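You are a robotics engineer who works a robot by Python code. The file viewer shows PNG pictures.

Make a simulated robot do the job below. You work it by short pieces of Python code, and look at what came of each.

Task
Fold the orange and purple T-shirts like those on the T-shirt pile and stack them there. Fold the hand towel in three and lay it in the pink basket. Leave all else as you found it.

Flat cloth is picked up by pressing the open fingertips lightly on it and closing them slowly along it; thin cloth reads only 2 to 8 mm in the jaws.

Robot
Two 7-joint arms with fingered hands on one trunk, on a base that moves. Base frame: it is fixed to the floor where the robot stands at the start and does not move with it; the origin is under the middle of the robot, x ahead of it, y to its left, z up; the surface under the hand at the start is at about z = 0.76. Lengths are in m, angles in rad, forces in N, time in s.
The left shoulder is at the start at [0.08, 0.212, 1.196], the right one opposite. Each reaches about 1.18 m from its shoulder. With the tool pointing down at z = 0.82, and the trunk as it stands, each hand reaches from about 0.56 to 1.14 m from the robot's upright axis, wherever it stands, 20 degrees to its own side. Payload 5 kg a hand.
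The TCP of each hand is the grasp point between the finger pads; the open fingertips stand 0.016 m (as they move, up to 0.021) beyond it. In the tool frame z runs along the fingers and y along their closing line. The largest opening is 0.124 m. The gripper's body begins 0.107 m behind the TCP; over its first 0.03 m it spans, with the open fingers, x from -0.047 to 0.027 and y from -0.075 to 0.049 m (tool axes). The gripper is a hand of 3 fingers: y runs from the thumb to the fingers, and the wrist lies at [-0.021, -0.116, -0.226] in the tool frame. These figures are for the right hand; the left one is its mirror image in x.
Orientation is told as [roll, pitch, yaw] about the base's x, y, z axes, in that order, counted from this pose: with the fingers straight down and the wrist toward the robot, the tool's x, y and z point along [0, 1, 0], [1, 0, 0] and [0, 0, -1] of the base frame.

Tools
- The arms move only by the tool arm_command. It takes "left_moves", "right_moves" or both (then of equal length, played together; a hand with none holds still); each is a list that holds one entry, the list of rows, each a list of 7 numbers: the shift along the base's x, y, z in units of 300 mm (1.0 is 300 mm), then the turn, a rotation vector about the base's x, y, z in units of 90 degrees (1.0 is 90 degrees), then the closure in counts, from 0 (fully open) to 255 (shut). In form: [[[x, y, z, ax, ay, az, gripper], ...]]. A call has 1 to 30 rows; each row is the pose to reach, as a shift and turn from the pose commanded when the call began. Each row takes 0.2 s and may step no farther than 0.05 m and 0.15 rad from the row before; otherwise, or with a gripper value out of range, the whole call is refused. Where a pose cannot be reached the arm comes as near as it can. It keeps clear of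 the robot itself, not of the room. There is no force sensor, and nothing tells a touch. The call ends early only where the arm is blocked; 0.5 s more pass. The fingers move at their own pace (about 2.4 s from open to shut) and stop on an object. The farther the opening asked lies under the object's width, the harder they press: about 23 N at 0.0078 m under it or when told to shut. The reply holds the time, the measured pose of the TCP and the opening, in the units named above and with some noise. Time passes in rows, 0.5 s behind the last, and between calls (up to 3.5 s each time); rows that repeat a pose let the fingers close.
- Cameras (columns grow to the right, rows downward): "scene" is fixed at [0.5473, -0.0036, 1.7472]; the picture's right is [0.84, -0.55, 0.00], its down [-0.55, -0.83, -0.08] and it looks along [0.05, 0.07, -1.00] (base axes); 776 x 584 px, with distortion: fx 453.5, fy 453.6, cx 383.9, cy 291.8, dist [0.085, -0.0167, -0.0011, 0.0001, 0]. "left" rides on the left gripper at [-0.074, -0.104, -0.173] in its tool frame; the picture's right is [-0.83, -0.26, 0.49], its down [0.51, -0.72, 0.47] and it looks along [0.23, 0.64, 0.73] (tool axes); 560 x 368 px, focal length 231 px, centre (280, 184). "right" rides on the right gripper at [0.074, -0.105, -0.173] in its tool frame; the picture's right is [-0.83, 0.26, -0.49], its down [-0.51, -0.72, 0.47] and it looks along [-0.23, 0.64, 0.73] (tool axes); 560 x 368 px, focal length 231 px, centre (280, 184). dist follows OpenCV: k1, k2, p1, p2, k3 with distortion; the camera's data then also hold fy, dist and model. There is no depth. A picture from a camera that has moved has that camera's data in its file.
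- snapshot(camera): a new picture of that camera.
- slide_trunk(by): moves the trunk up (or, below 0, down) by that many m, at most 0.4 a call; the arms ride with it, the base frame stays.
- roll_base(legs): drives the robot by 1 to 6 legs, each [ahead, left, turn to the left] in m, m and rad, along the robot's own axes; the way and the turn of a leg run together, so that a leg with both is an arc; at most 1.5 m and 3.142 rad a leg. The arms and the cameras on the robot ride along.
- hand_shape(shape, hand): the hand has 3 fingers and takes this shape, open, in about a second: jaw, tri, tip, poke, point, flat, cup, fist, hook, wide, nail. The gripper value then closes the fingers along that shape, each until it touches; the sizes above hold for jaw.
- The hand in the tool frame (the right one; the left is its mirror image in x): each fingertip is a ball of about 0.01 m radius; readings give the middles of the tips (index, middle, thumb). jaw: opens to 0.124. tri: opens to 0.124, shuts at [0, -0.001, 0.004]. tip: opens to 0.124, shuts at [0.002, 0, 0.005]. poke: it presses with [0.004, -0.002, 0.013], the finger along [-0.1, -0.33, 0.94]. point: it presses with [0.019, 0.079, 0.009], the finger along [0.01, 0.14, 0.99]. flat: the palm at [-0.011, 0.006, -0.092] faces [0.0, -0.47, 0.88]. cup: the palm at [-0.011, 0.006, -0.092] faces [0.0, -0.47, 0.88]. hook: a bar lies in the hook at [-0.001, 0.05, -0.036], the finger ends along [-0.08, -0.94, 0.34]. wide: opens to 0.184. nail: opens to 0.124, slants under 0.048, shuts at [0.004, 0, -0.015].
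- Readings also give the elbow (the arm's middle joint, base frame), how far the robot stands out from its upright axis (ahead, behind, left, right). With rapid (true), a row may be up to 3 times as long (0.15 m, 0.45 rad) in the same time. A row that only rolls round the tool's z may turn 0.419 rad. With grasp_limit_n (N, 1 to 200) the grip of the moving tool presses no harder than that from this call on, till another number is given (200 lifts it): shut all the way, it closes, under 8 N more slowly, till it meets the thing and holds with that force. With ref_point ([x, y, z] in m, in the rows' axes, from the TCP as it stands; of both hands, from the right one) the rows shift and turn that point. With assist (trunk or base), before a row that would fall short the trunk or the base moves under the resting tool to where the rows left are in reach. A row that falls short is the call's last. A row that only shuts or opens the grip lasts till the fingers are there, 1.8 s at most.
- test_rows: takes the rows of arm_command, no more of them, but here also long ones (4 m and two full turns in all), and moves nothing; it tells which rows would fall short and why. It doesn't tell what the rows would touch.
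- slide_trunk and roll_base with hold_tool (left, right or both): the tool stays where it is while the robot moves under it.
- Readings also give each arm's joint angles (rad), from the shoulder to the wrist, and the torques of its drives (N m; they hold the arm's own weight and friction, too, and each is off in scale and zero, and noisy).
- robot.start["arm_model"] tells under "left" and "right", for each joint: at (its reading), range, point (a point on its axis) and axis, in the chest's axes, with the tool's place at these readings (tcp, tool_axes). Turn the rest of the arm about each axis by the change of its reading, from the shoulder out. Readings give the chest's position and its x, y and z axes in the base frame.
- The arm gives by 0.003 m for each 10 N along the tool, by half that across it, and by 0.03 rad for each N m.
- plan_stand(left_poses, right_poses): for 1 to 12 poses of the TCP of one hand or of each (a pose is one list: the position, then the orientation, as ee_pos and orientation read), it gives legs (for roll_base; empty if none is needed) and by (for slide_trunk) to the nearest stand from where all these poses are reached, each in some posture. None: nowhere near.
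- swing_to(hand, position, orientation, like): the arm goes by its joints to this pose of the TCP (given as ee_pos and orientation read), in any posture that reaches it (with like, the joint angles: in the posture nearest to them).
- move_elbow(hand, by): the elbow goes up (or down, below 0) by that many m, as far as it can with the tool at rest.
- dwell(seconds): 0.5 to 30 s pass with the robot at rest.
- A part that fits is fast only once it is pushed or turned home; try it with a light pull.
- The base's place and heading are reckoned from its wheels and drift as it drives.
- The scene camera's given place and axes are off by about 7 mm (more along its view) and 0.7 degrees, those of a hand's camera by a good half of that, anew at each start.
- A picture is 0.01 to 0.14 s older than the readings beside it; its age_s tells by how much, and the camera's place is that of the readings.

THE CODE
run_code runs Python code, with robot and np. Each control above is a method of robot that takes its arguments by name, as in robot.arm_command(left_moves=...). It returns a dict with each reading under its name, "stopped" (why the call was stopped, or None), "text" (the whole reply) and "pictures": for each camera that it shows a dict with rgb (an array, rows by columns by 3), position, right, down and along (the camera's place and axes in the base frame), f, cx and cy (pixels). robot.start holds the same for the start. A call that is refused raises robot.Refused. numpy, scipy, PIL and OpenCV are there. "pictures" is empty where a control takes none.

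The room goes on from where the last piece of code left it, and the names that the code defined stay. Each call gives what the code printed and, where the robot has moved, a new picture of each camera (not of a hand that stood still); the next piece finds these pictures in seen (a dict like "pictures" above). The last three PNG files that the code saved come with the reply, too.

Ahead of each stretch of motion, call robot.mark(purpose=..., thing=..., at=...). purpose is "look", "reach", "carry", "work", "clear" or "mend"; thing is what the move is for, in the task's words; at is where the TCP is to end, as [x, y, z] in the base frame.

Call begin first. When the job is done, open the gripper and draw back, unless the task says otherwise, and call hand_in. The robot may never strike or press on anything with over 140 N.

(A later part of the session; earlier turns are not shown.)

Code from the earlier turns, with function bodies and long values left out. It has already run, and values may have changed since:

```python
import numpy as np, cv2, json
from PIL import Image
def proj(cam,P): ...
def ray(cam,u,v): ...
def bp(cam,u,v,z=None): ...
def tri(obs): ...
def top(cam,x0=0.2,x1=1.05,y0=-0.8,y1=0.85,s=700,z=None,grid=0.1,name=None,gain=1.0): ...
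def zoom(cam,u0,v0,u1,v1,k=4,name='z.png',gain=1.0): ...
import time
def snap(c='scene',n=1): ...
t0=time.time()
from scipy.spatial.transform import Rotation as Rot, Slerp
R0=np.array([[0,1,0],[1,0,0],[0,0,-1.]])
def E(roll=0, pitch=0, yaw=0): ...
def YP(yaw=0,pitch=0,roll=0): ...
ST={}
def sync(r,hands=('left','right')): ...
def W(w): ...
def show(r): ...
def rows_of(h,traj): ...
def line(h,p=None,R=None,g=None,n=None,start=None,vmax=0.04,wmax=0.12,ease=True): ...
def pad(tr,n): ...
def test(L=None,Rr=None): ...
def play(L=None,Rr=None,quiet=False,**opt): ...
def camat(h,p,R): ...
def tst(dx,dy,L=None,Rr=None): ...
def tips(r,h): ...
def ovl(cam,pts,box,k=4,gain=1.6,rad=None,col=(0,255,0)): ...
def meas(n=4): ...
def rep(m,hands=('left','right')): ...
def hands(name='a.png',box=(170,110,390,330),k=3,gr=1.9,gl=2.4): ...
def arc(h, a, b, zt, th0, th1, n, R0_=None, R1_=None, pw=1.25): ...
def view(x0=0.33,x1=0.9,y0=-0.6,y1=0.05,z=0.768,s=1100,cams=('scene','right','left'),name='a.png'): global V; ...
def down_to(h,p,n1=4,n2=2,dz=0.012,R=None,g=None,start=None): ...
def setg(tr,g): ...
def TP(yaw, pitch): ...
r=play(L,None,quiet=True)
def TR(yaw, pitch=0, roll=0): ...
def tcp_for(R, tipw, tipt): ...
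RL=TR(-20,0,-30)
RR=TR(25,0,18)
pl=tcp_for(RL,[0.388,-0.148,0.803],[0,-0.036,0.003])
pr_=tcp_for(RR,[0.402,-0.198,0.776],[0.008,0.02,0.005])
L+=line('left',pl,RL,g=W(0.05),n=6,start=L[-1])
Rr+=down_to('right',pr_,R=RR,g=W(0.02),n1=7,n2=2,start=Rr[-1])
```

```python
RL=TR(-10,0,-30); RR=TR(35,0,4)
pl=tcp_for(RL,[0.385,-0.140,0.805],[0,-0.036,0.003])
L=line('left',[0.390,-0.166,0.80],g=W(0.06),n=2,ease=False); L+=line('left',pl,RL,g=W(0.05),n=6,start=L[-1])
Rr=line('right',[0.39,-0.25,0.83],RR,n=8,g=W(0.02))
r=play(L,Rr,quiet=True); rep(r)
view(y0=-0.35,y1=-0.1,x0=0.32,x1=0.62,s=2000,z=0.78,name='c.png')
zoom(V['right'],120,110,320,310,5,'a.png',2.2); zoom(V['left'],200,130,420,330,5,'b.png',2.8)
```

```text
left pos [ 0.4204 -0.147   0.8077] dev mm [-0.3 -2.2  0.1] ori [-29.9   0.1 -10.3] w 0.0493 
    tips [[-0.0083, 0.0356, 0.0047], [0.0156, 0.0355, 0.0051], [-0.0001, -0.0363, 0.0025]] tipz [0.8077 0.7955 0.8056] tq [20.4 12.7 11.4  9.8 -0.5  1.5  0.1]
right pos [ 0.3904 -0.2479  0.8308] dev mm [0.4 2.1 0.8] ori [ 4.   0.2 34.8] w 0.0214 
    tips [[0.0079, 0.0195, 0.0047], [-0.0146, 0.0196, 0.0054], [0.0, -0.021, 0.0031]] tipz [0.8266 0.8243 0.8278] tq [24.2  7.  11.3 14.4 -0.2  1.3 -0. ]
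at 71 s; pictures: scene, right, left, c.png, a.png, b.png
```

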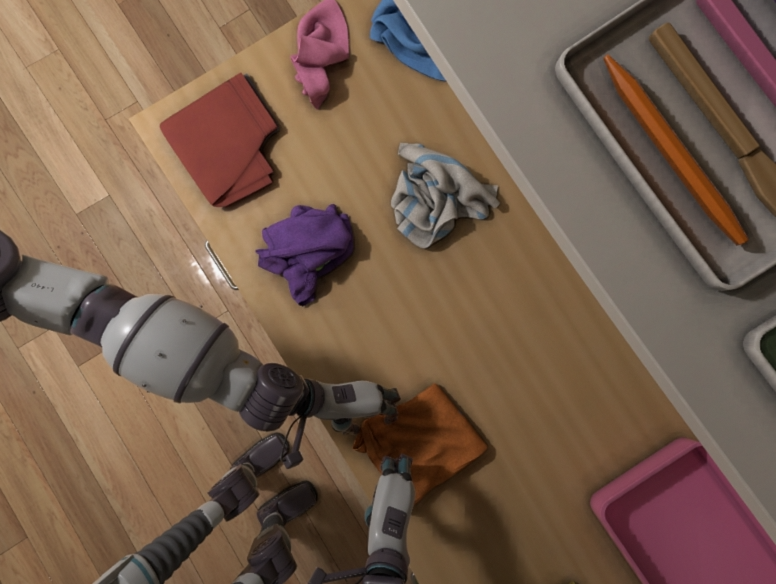

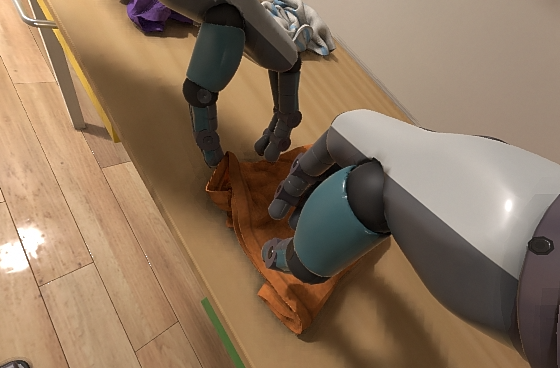

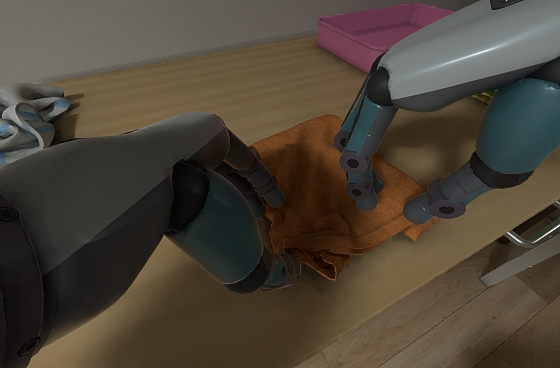

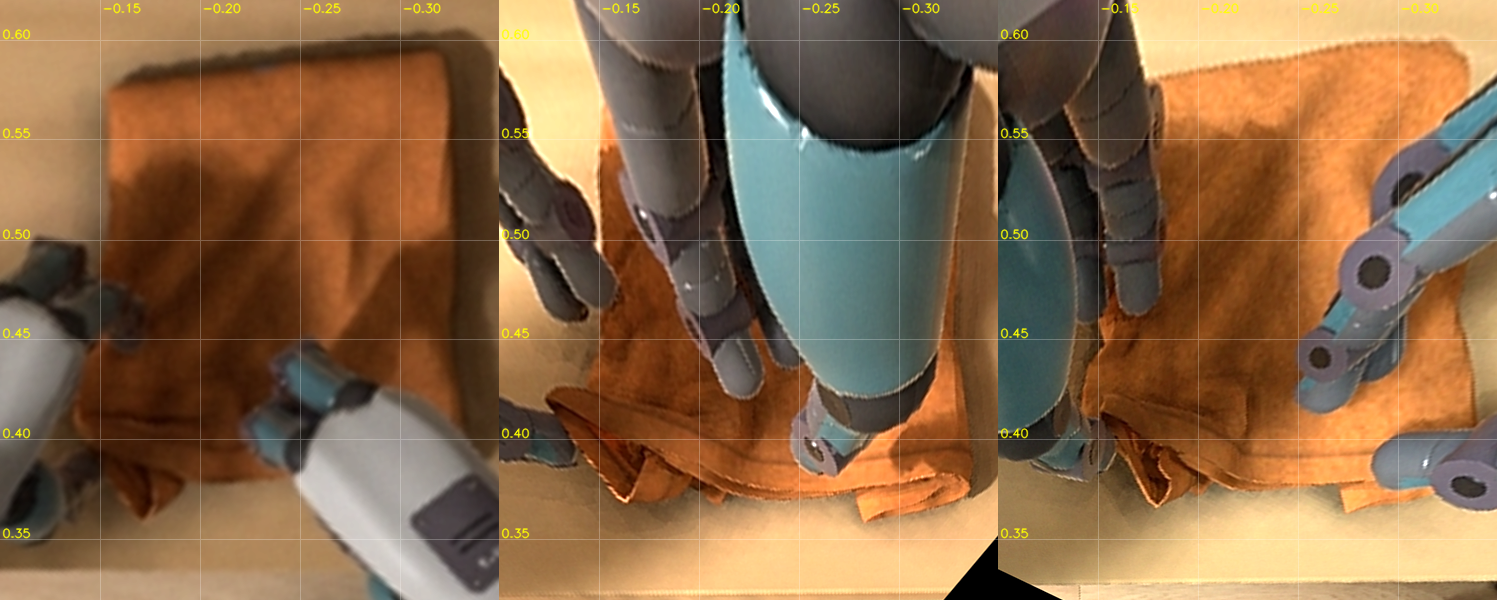

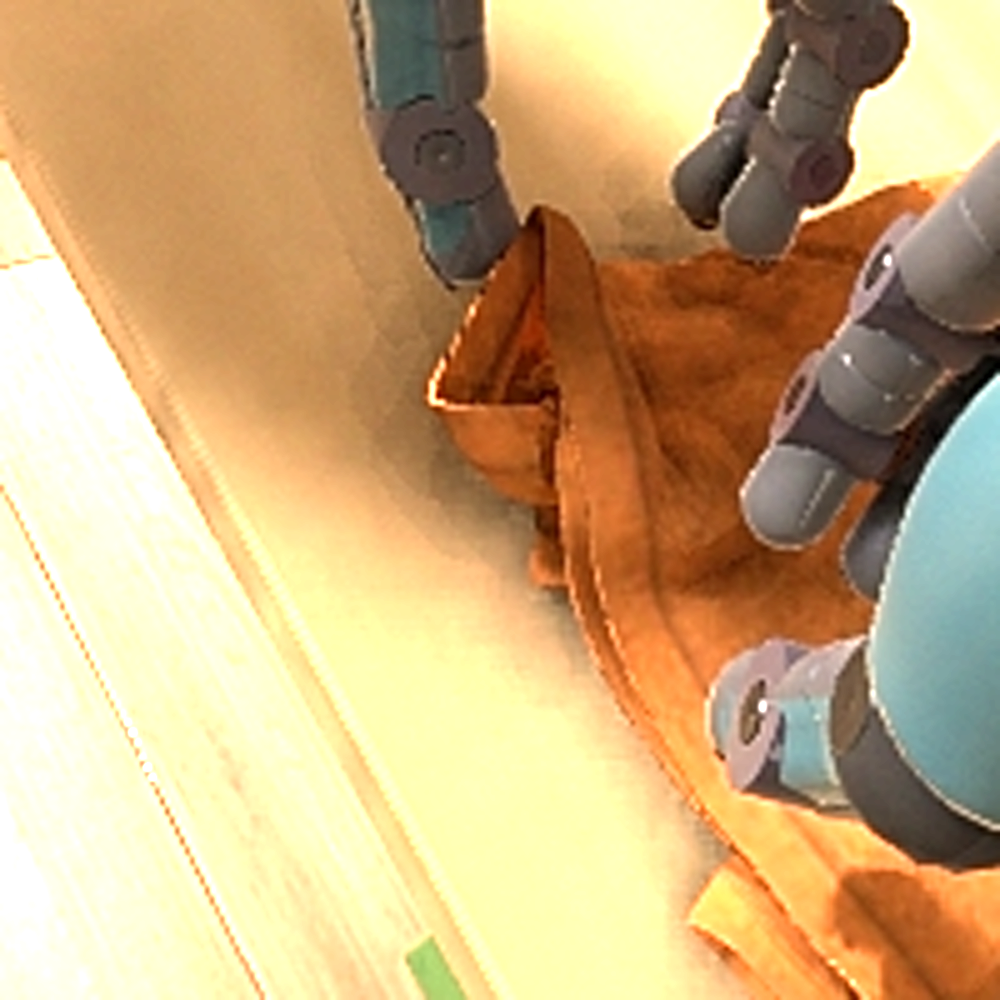

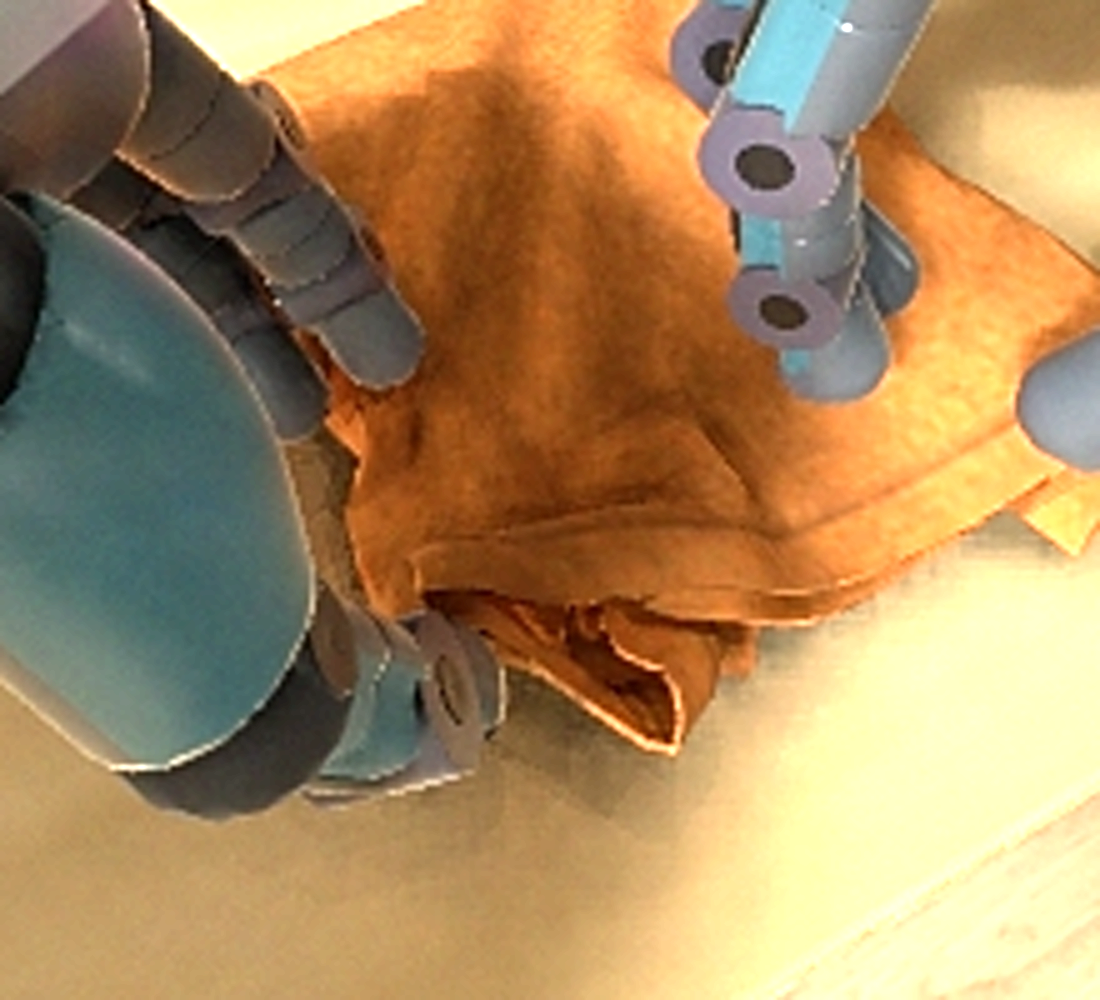

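```python
Rr=down_to('right',[0.390,-0.197,0.779],R=TR(35,5,0),n1=4,n2=2,dz=0.016)
r=play(None,Rr,quiet=True); rep(r,['right'])
RL=ST['left']['R']
L=line('left',tcp_for(RL,[0.405,-0.138,0.842],[0,-0.036,0.003]),n=5,ease=False)
r=play(L,None,quiet=True); rep(r)
zoom(snap('right'),120,60,340,300,4,'a.png',2.2); zoom(snap('left'),200,150,420,368,5,'b.png',2.8)
```

```text
right pos [ 0.3909 -0.1966  0.7838] dev mm [0.9 0.4 4.8] ori [ 0.   4.2 35.1] w 0.0206 
    tips [[0.0083, 0.0195, 0.0045], [-0.0156, 0.0179, 0.0038], [0.0, -0.021, 0.0031]] tipz [0.7779 0.7787 0.7823] tq [21.1  4.2  8.1 10.  -0.2 -0.  -0.3]
left pos [ 0.44   -0.1466  0.8379] dev mm [-0.7 -3.8 -6.7] ori [-30.1  -0.3  -9.9] w 0.0489 
    tips [[-0.0083, 0.0356, 0.0047], [0.0144, 0.0346, 0.0047], [0.0014, -0.0385, 0.0038]] tipz [0.8382 0.8268 0.8337] tq [28.  12.4 17.9 10.5 -0.9  2.9  0.5]
right pos [ 0.3926 -0.1921  0.7857] dev mm [2.6 4.9 6.7] ori [ 0.3  3.9 35.2] w 0.0209 
    tips [[0.0079, 0.0218, 0.005], [-0.0158, 0.0209, 0.0055], [0.0, -0.021, 0.0031]] tipz [0.7793 0.7787 0.784 ] tq [17.2  7.3  5.9  7.5  0.3 -1.3 -0.5]
at 74 s; pictures: scene, right, left, a.png, b.png
```

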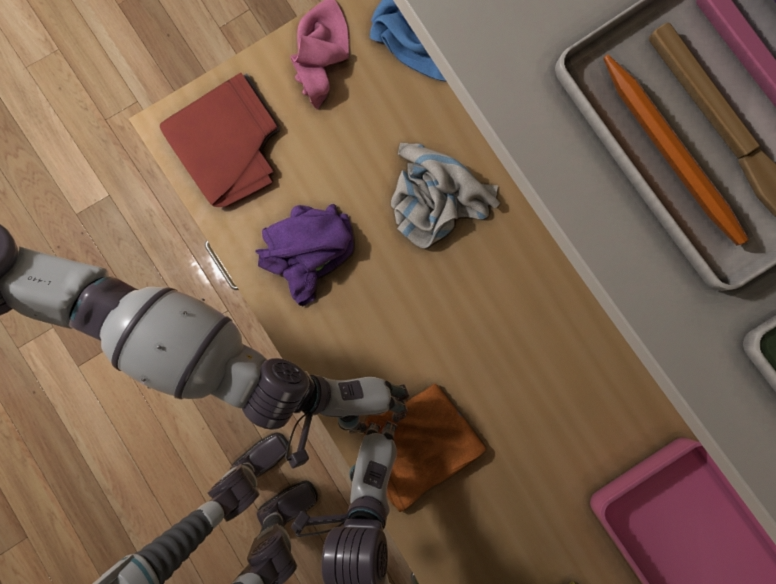

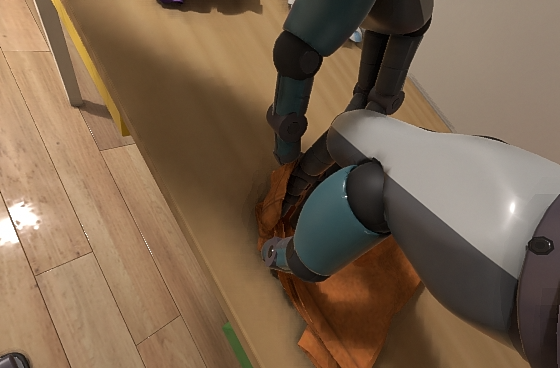

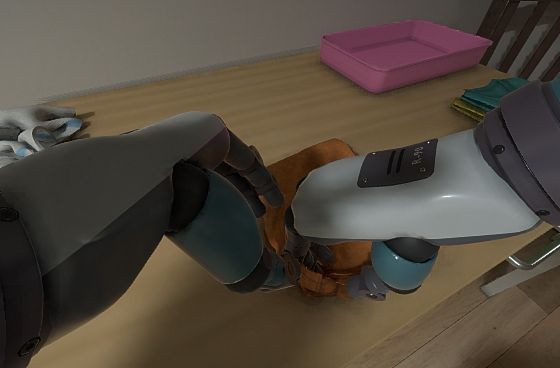

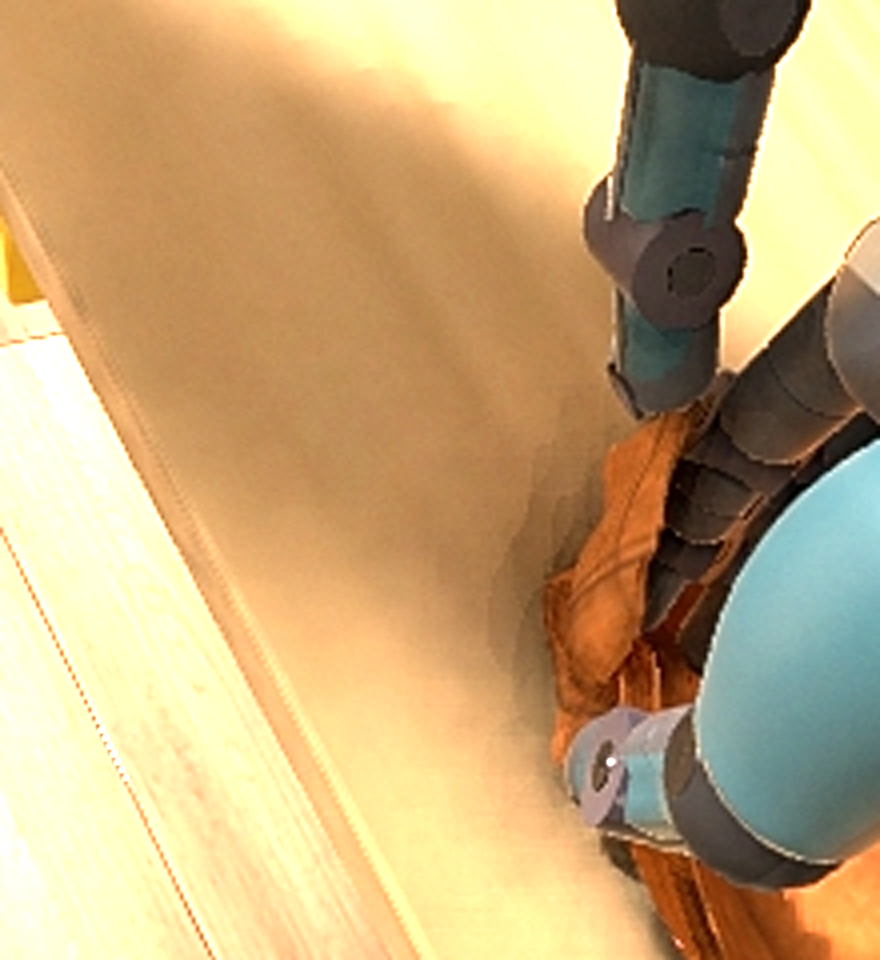

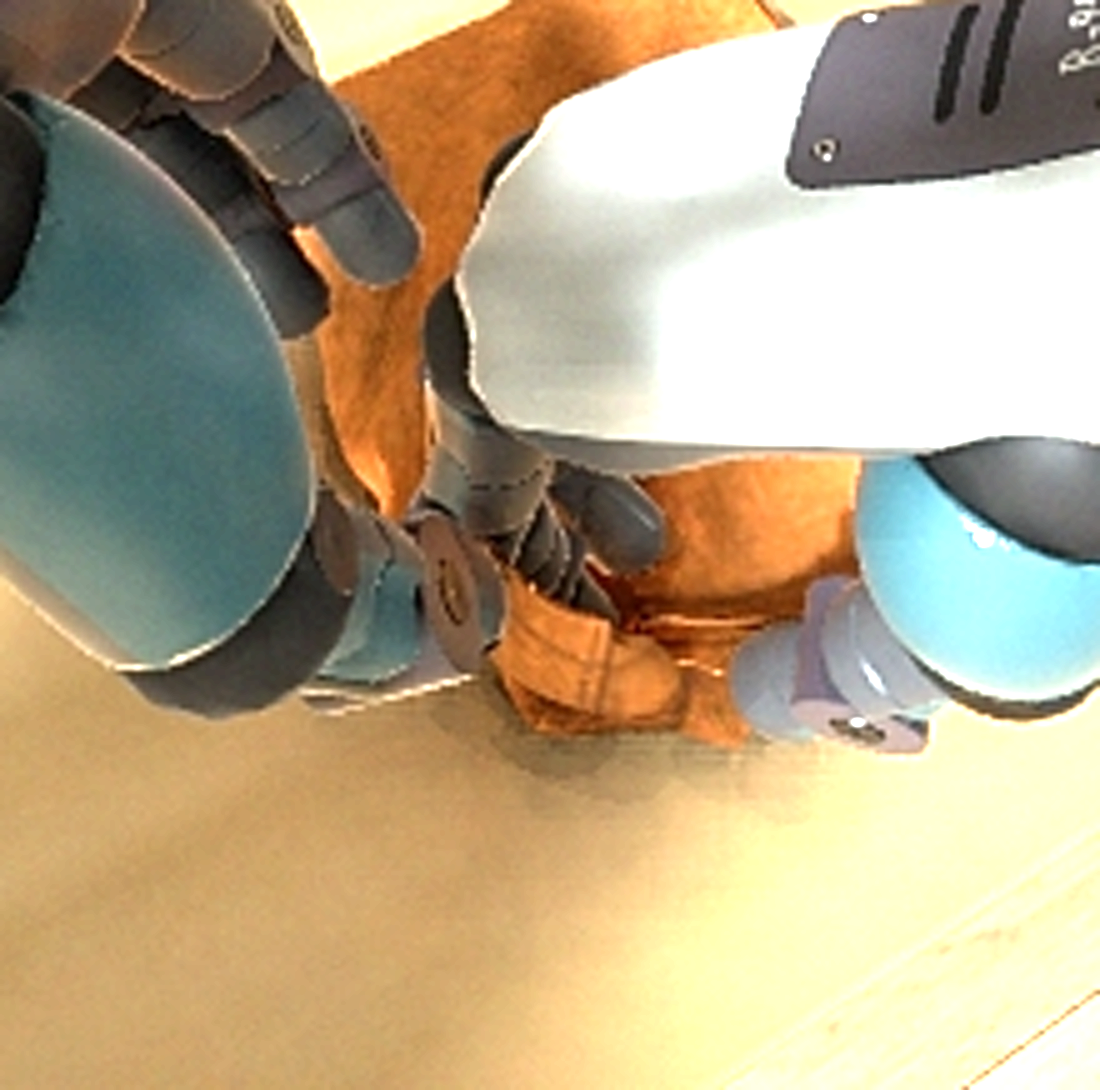

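```python
r=robot.dwell(seconds=2.0); rep(r)
p=snap('right',3)
im=zoom(p,255,120,325,220,11,None,1.0); Image.fromarray((255*np.clip(im/255*1.8,0,1)**0.7).astype(np.uint8)).save('a.png')
print(proj(p,tips(r,'left')))
```

```text
left pos [ 0.4411 -0.1461  0.8411] dev mm [ 0.4 -3.3 -3.5] ori [-30.1  -0.2 -10.1] w 0.0493 
    tips [[-0.0083, 0.0356, 0.0047], [0.0144, 0.0346, 0.0047], [-0.0006, -0.0346, 0.0034]] tipz [0.8413 0.8299 0.8384] tq [26.4 11.8 15.5 10.  -0.8  2.2  0.4]
right pos [ 0.3913 -0.1954  0.7831] dev mm [1.3 1.6 4.1] ori [ 0.2  4.4 34.9] w 0.0218 
    tips [[0.0089, 0.019, 0.0043], [-0.0155, 0.0202, 0.0042], [0.0, -0.021, 0.0031]] tipz [0.7774 0.7773 0.7816] tq [20.2  4.1  7.  10.1  0.2 -0.2 -0.4]
[[356.32629061 144.8732621 ]
 [338.63569888 134.63087846]
 [295.73737797 146.12811599]]
at 76 s; pictures: scene, a.png
```

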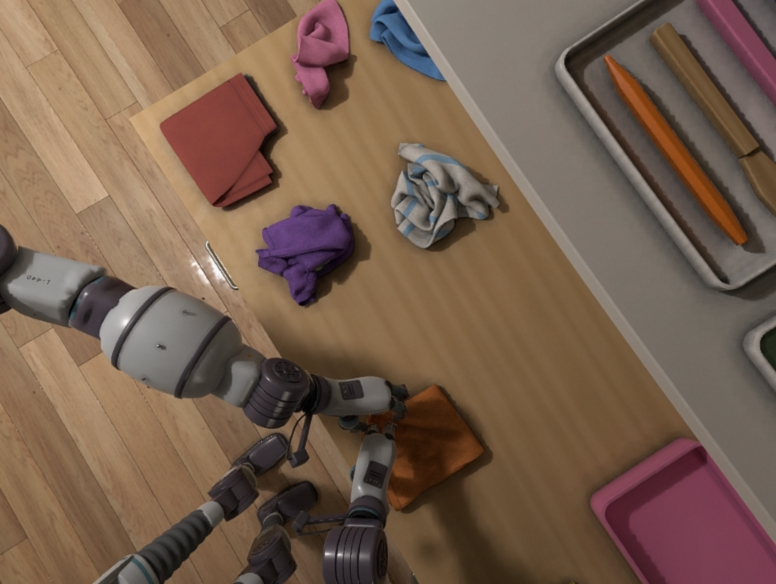

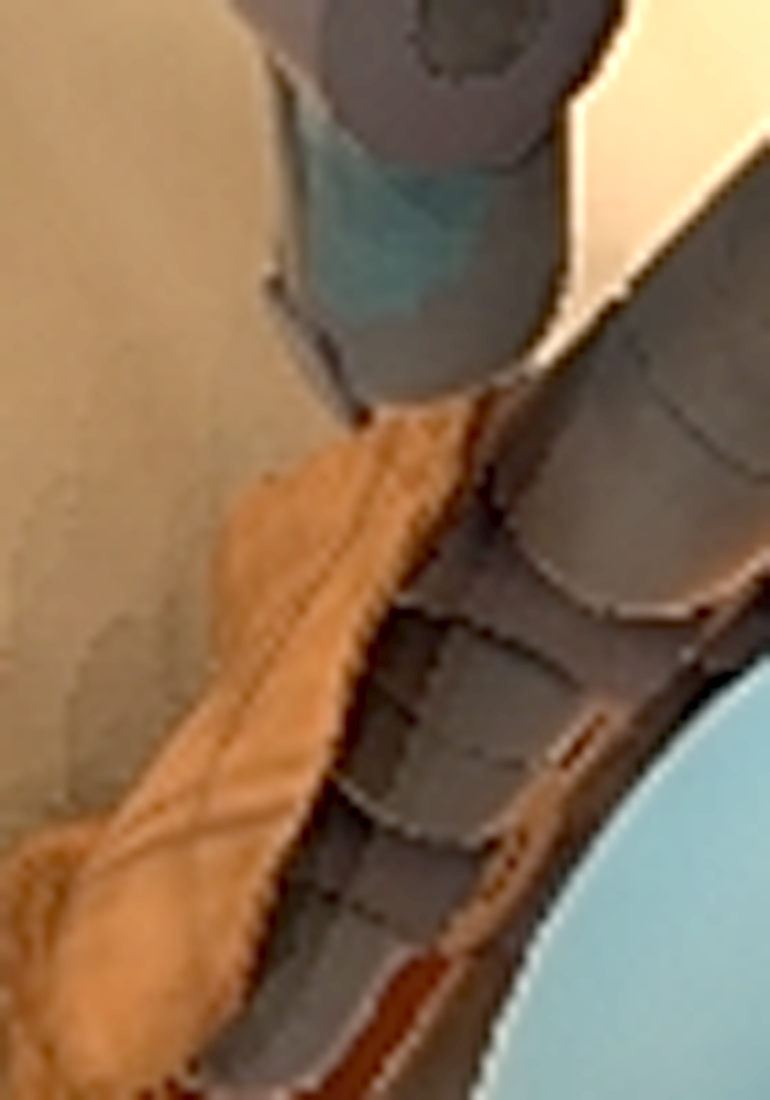

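```python
robot.mark(purpose='mend',thing='orange T-shirt',at=[0.42,-0.15,0.83])
RL=ST['left']['R']
th=np.array([0.395,-0.146,0.828])
L=line('left',tcp_for(RL,th,[0,-0.036,0.003]),n=3)
Rr=[(ST['right']['p'],ST['right']['R'],ST['right']['g'])]*2
Rr+=line('right',[0.392,-0.205,0.80],n=2,start=Rr[-1],ease=False); Rr+=line('right',[0.40,-0.245,0.83],TR(10,0,35),W(0.04),n=6,start=Rr[-1])
r=play(L,Rr,quiet=True)
L=line('left',tcp_for(RL,th,[0,-0.009,0.003]),g=255,n=6,ease=False); L+=[L[-1]]
L+=line('left',tcp_for(RL,th,[0,-0.036,0.003]),g=W(0.05),n=6,ease=False,start=L[-1])
t0=time.time(); r=play(L,None,quiet=True,grasp_limit_n=10); rep(r); print(time.time()-t0)
zoom(snap('right'),130,70,330,270,5,'a.png',2.2); zoom(snap('left'),200,150,420,368,5,'b.png',2.8)
```

```text
Traceback (most recent call last):
  File "code36", line 8, in <module>
    r=play(L,Rr,quiet=True)
  File "code7", line 51, in play
    r=robot.arm_command(**kw); LAST[0]=r
Refused: row 7 steps farther than a row can; nothing moved
at 76 s; pictures: scene
```

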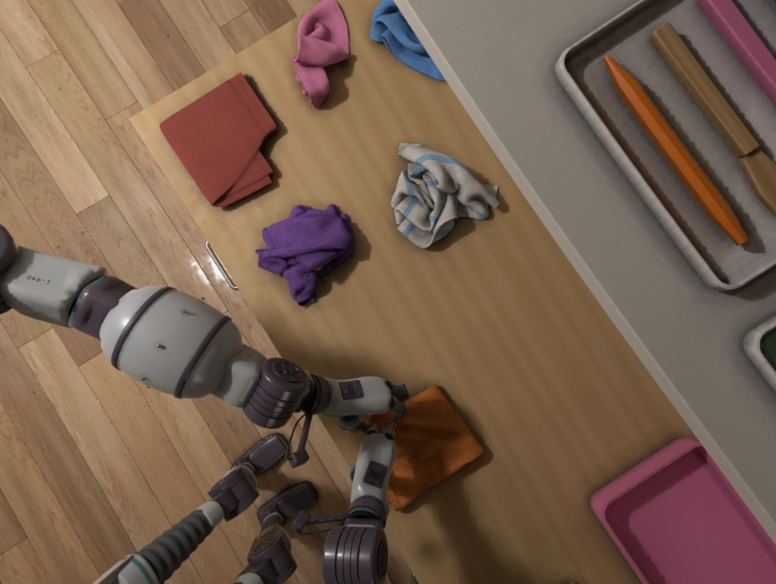

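```python
L=line('left',tcp_for(RL,th,[0,-0.036,0.003]),n=3)
Rr=[(ST['right']['p'],ST['right']['R'],ST['right']['g'])]*1
Rr+=line('right',[0.392,-0.205,0.80],n=2,start=Rr[-1],ease=False); Rr+=line('right',[0.40,-0.245,0.83],TR(10,0,35),W(0.04),n=8,start=Rr[-1])
r=play(L,Rr,quiet=True)
L=line('left',tcp_for(RL,th,[0,-0.009,0.003]),g=255,n=6,ease=False); L+=[L[-1]]
L+=line('left',tcp_for(RL,th,[0,-0.036,0.003]),g=W(0.05),n=6,ease=False,start=L[-1])
t0=time.time(); r=play(L,None,quiet=True,grasp_limit_n=10); rep(r); print(time.time()-t0)
zoom(snap('right'),130,70,330,270,5,'a.png',2.2); zoom(snap('left'),200,150,420,368,5,'b.png',2.8)
```

```text
left pos [ 0.4309 -0.1525  0.8315] dev mm [ 0.2 -1.7  0.9] ori [-30.1   0.  -10.1] w 0.0406 
    tips [[-0.0082, 0.0317, 0.0055], [0.015, 0.0321, 0.006], [0.0008, -0.0334, 0.0045]] tipz [0.8309 0.8188 0.8272] tq [21.6 11.9 12.2  8.5 -0.6  1.5  0.1]
right pos [ 0.4    -0.2434  0.8307] dev mm [0.  1.6 0.7] ori [35.  -0.1 10.1] w 0.0388 
    tips [[0.0081, 0.0296, 0.0053], [-0.0163, 0.0301, 0.0053], [-0.0005, -0.0301, 0.0029]] tipz [0.831 0.817 0.828] tq [18.8  9.5  9.8 15.5  0.1  1.6 -0.2]
26.033892154693604
at 82 s; pictures: scene, right, left, a.png, b.png
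```

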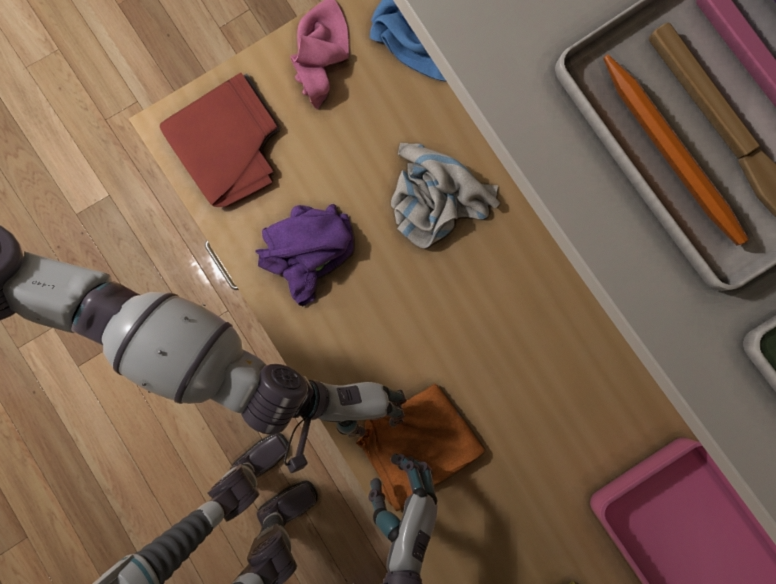

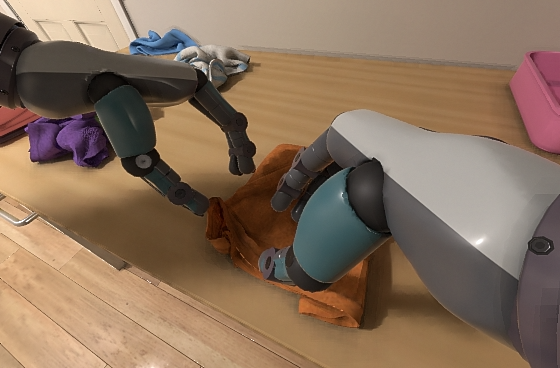

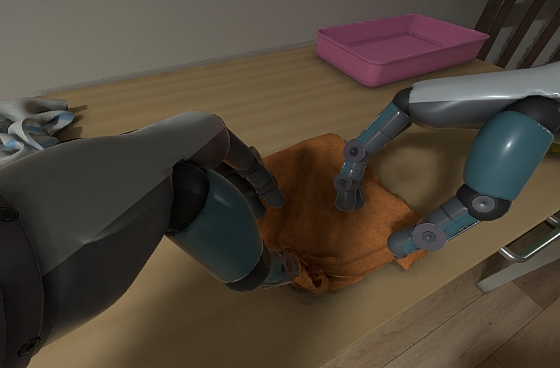

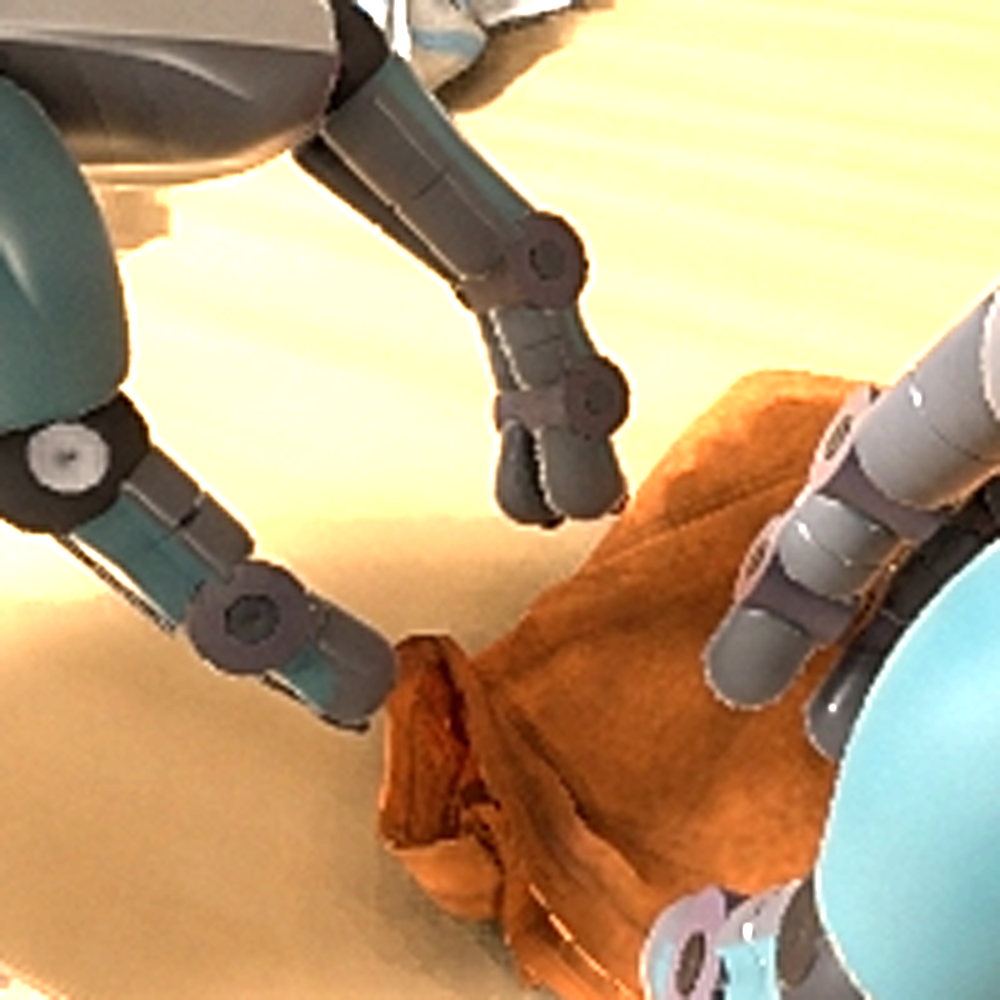

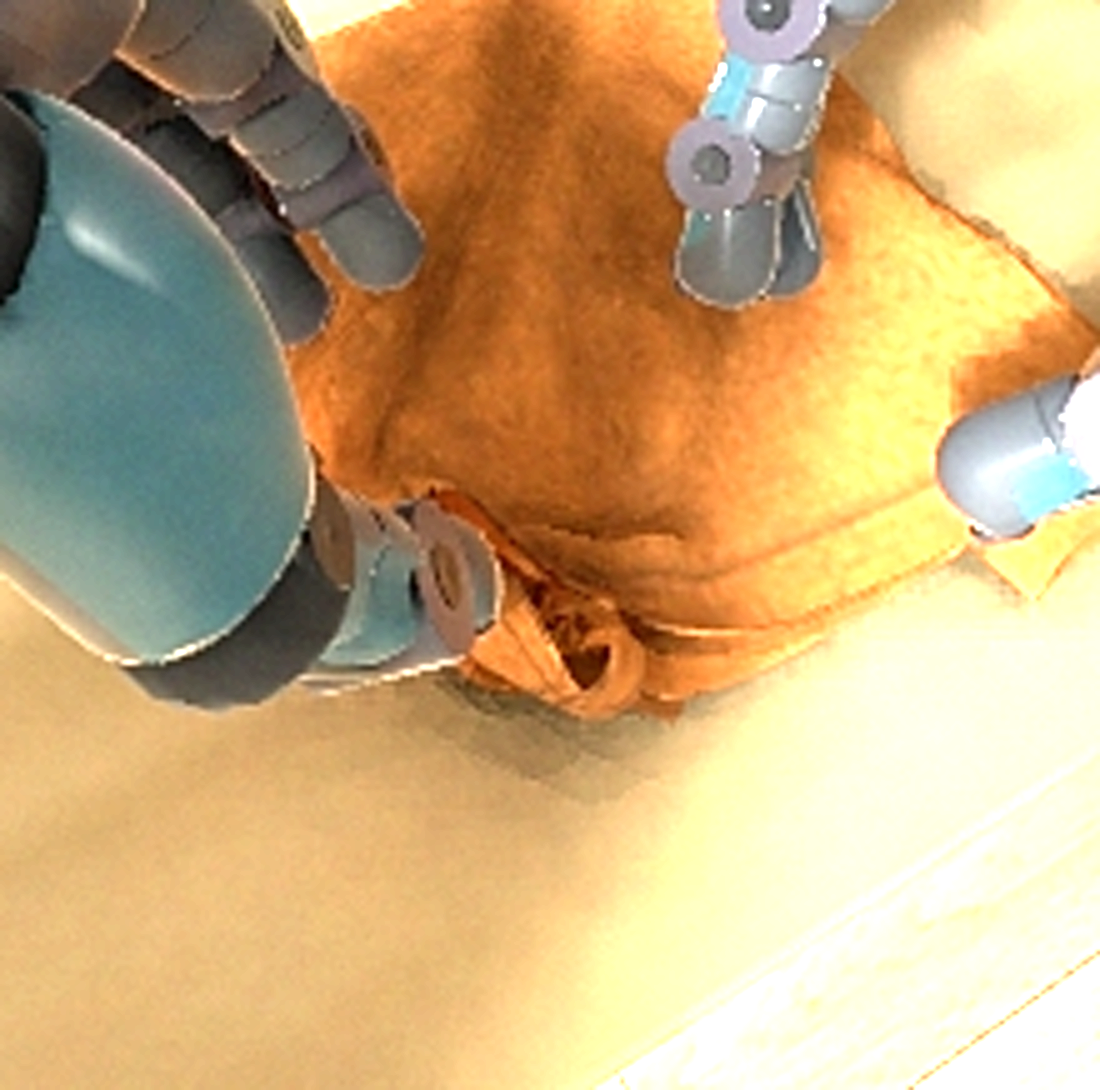

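```python
p=snap('right',4)
im=zoom(p,175,175,245,255,13,None,1.0); Image.fromarray((255*np.clip(im/255*2.0,0,1)**0.75).astype(np.uint8)).save('a.png')
print(proj(p,tips(r,'left')), tips(r,'left'))
q=snap('left',4)
im=zoom(q,260,230,340,305,13,None,1.0); Image.fromarray((255*np.clip(im/255*2.6,0,1)**0.75).astype(np.uint8)).save('b.png')
```

```text
[[246.21582714 168.56175116]
 [236.36436615 169.73316131]
 [200.84993421 204.49951487]] [[ 0.46036985 -0.16778068  0.83086052]
 [ 0.46425219 -0.14834782  0.8187799 ]
 [ 0.39774583 -0.14816202  0.82720664]]
at 82 s; pictures: a.png, b.png
```

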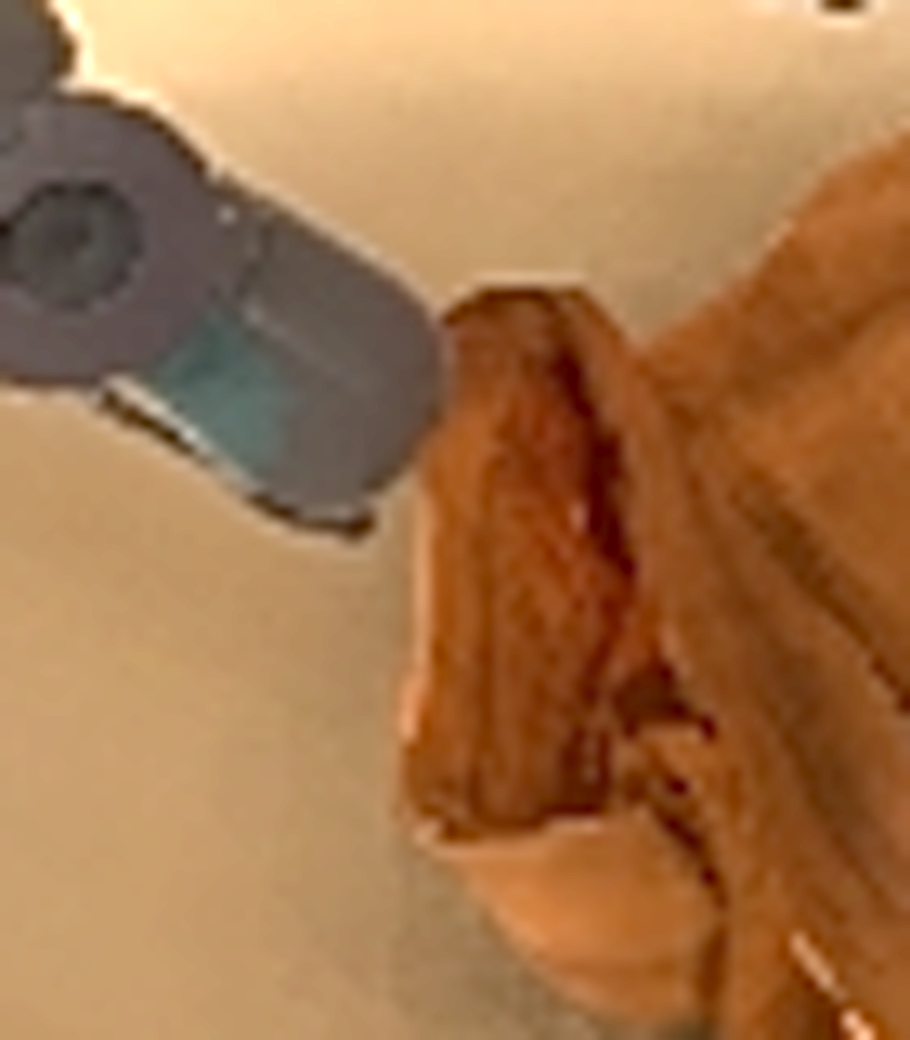

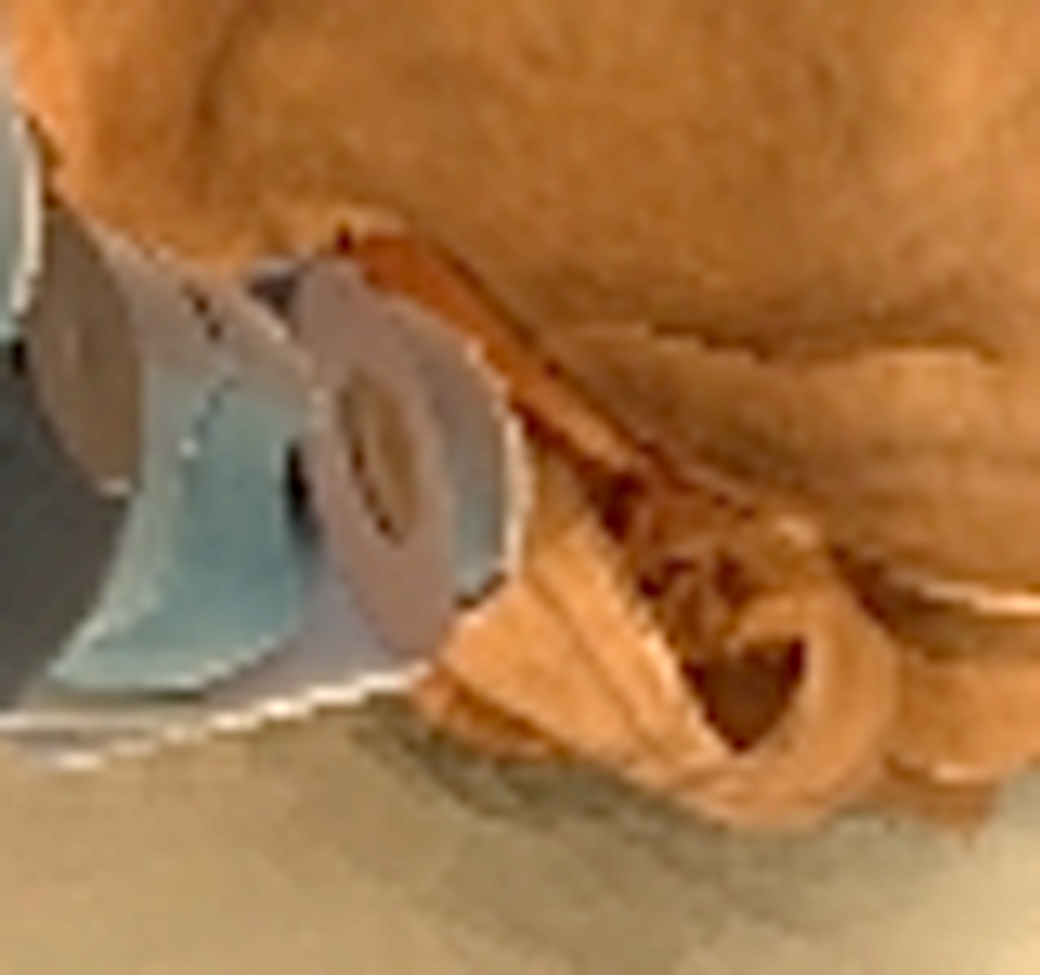

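```python
print(tri([(p,175+445/13,175+830/13),(q,260+740/13,230+770/13)]))
th=np.array([0.400,-0.143,0.848])
L=line('left',tcp_for(RL,th,[0,-0.036,0.003]),n=3)
Rr=line('right',[0.412,-0.212,0.83],TR(10,0,40),W(0.045),n=3)
r=play(L,Rr,quiet=True); rep(r)
p=snap('right');q=snap('left')
zoom(p,160,110,320,290,6,'a.png',2.2); zoom(q,220,170,420,330,6,'b.png',2.8)
```

```text
(array([ 0.37643647, -0.16708183,  0.80349866]), [0.0004, 0.0004])
left pos [ 0.4357 -0.1497  0.8505] dev mm [-0.  -1.9 -0.1] ori [-30.    0.  -10.1] w 0.0458 
    tips [[-0.008, 0.0342, 0.0052], [0.0152, 0.0347, 0.0044], [0.0015, -0.0354, 0.0034]] tipz [0.85   0.8391 0.8468] tq [23.  11.1 11.9  8.3 -0.4  1.6 -0. ]
right pos [ 0.4119 -0.2095  0.8307] dev mm [-0.1  2.5  0.7] ori [40.   0.2 10.1] w 0.0447 
    tips [[0.0096, 0.0325, 0.006], [-0.0153, 0.0319, 0.004], [-0.0007, -0.0336, 0.0021]] tipz [0.8322 0.8177 0.8288] tq [19.5  7.2  9.5 16.6  0.   1.7 -0.2]
at 83 s; pictures: scene, right, left, a.png, b.png
```

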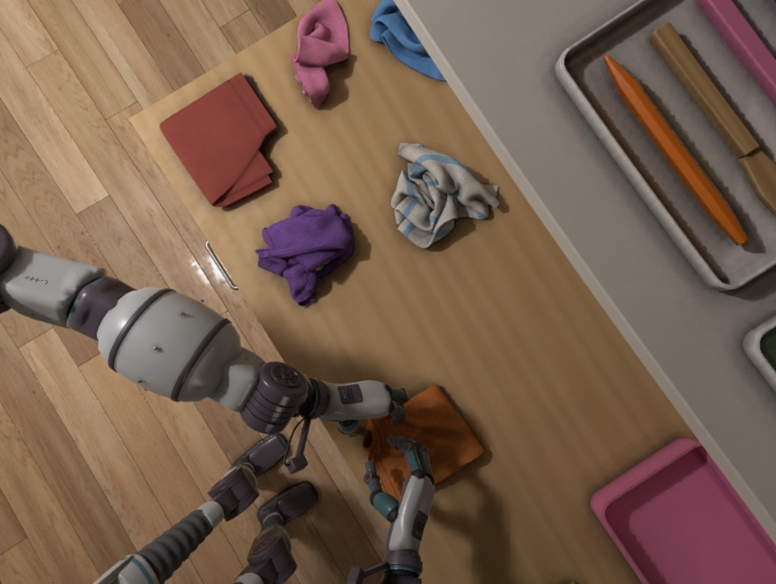

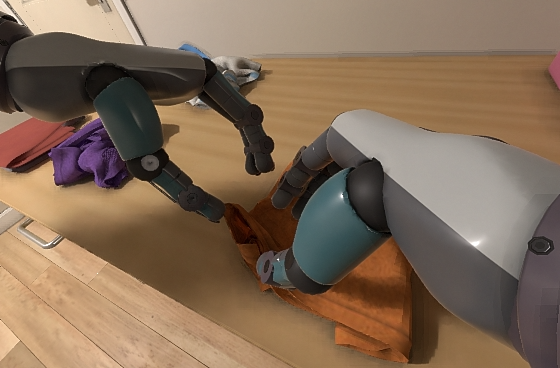

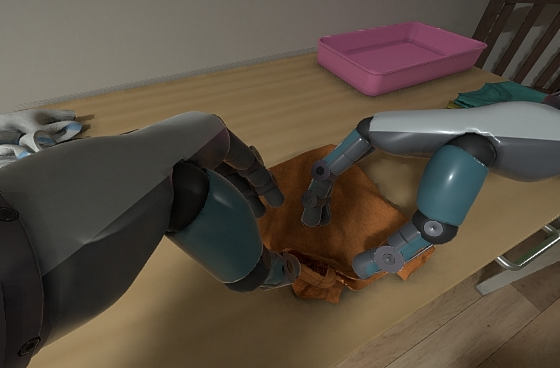

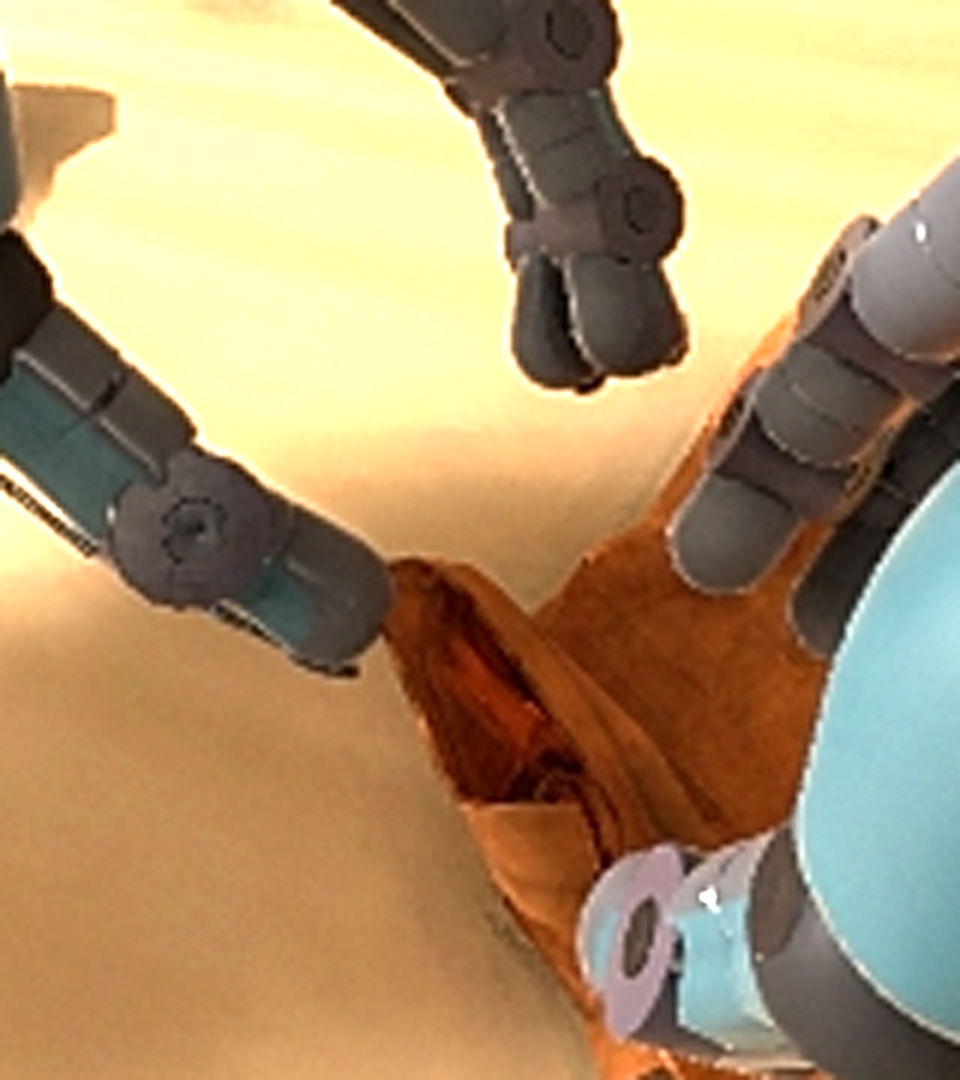

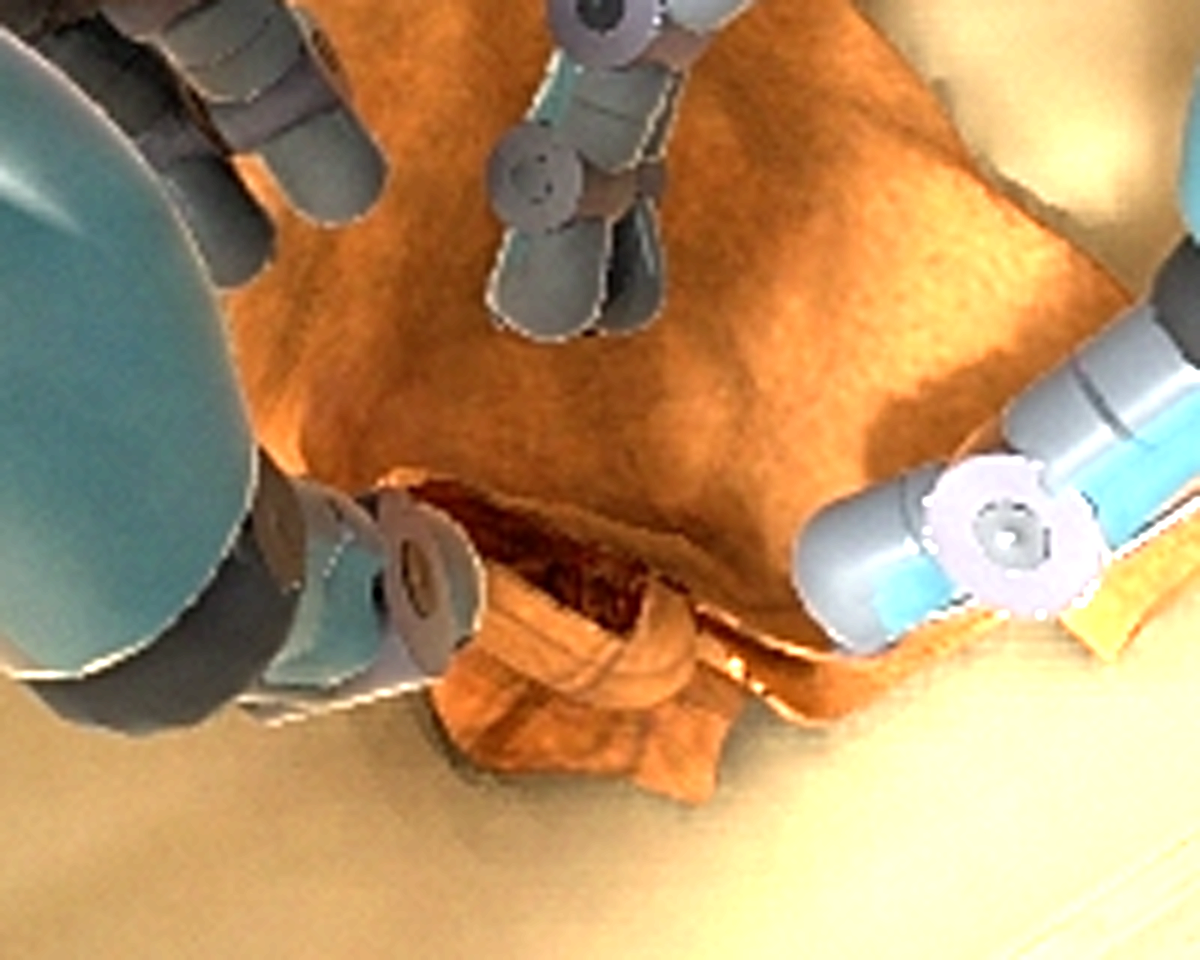

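```python
Rr=line('right',[0.408,-0.167,0.819],n=4)
Rr+=line('right',g=255,n=7,start=Rr[-1],ease=False); Rr+=[Rr[-1]]*2
r=play(None,Rr,quiet=True,grasp_limit_n=16); rep(r)
p=snap('right');q=snap('left')
zoom(p,180,130,340,290,6,'a.png',2.2); zoom(q,220,170,420,330,6,'b.png',2.8)
```

```text
left pos [ 0.4362 -0.1494  0.8505] dev mm [ 0.5 -1.6 -0.1] ori [-30.   0. -10.] w 0.0482 
    tips [[-0.008, 0.0342, 0.0052], [0.0152, 0.0347, 0.0044], [0.0014, -0.0358, 0.004]] tipz [0.85   0.8391 0.8463] tq [21.9 10.9 11.8  8.5 -0.4  1.5  0.2]
right pos [ 0.4058 -0.1647  0.822 ] dev mm [-2.2  2.3  3. ] ori [40.   0.1  9.9] w 0.0091 
    tips [[0.0076, 0.0118, 0.0038], [-0.016, 0.0112, 0.0024], [0.0013, -0.009, 0.0018]] tipz [0.824  0.8099 0.8215] tq [19.8  3.2  8.  16.7  0.1  1.6 -0.2]
at 87 s; pictures: scene, right, a.png, b.png
```

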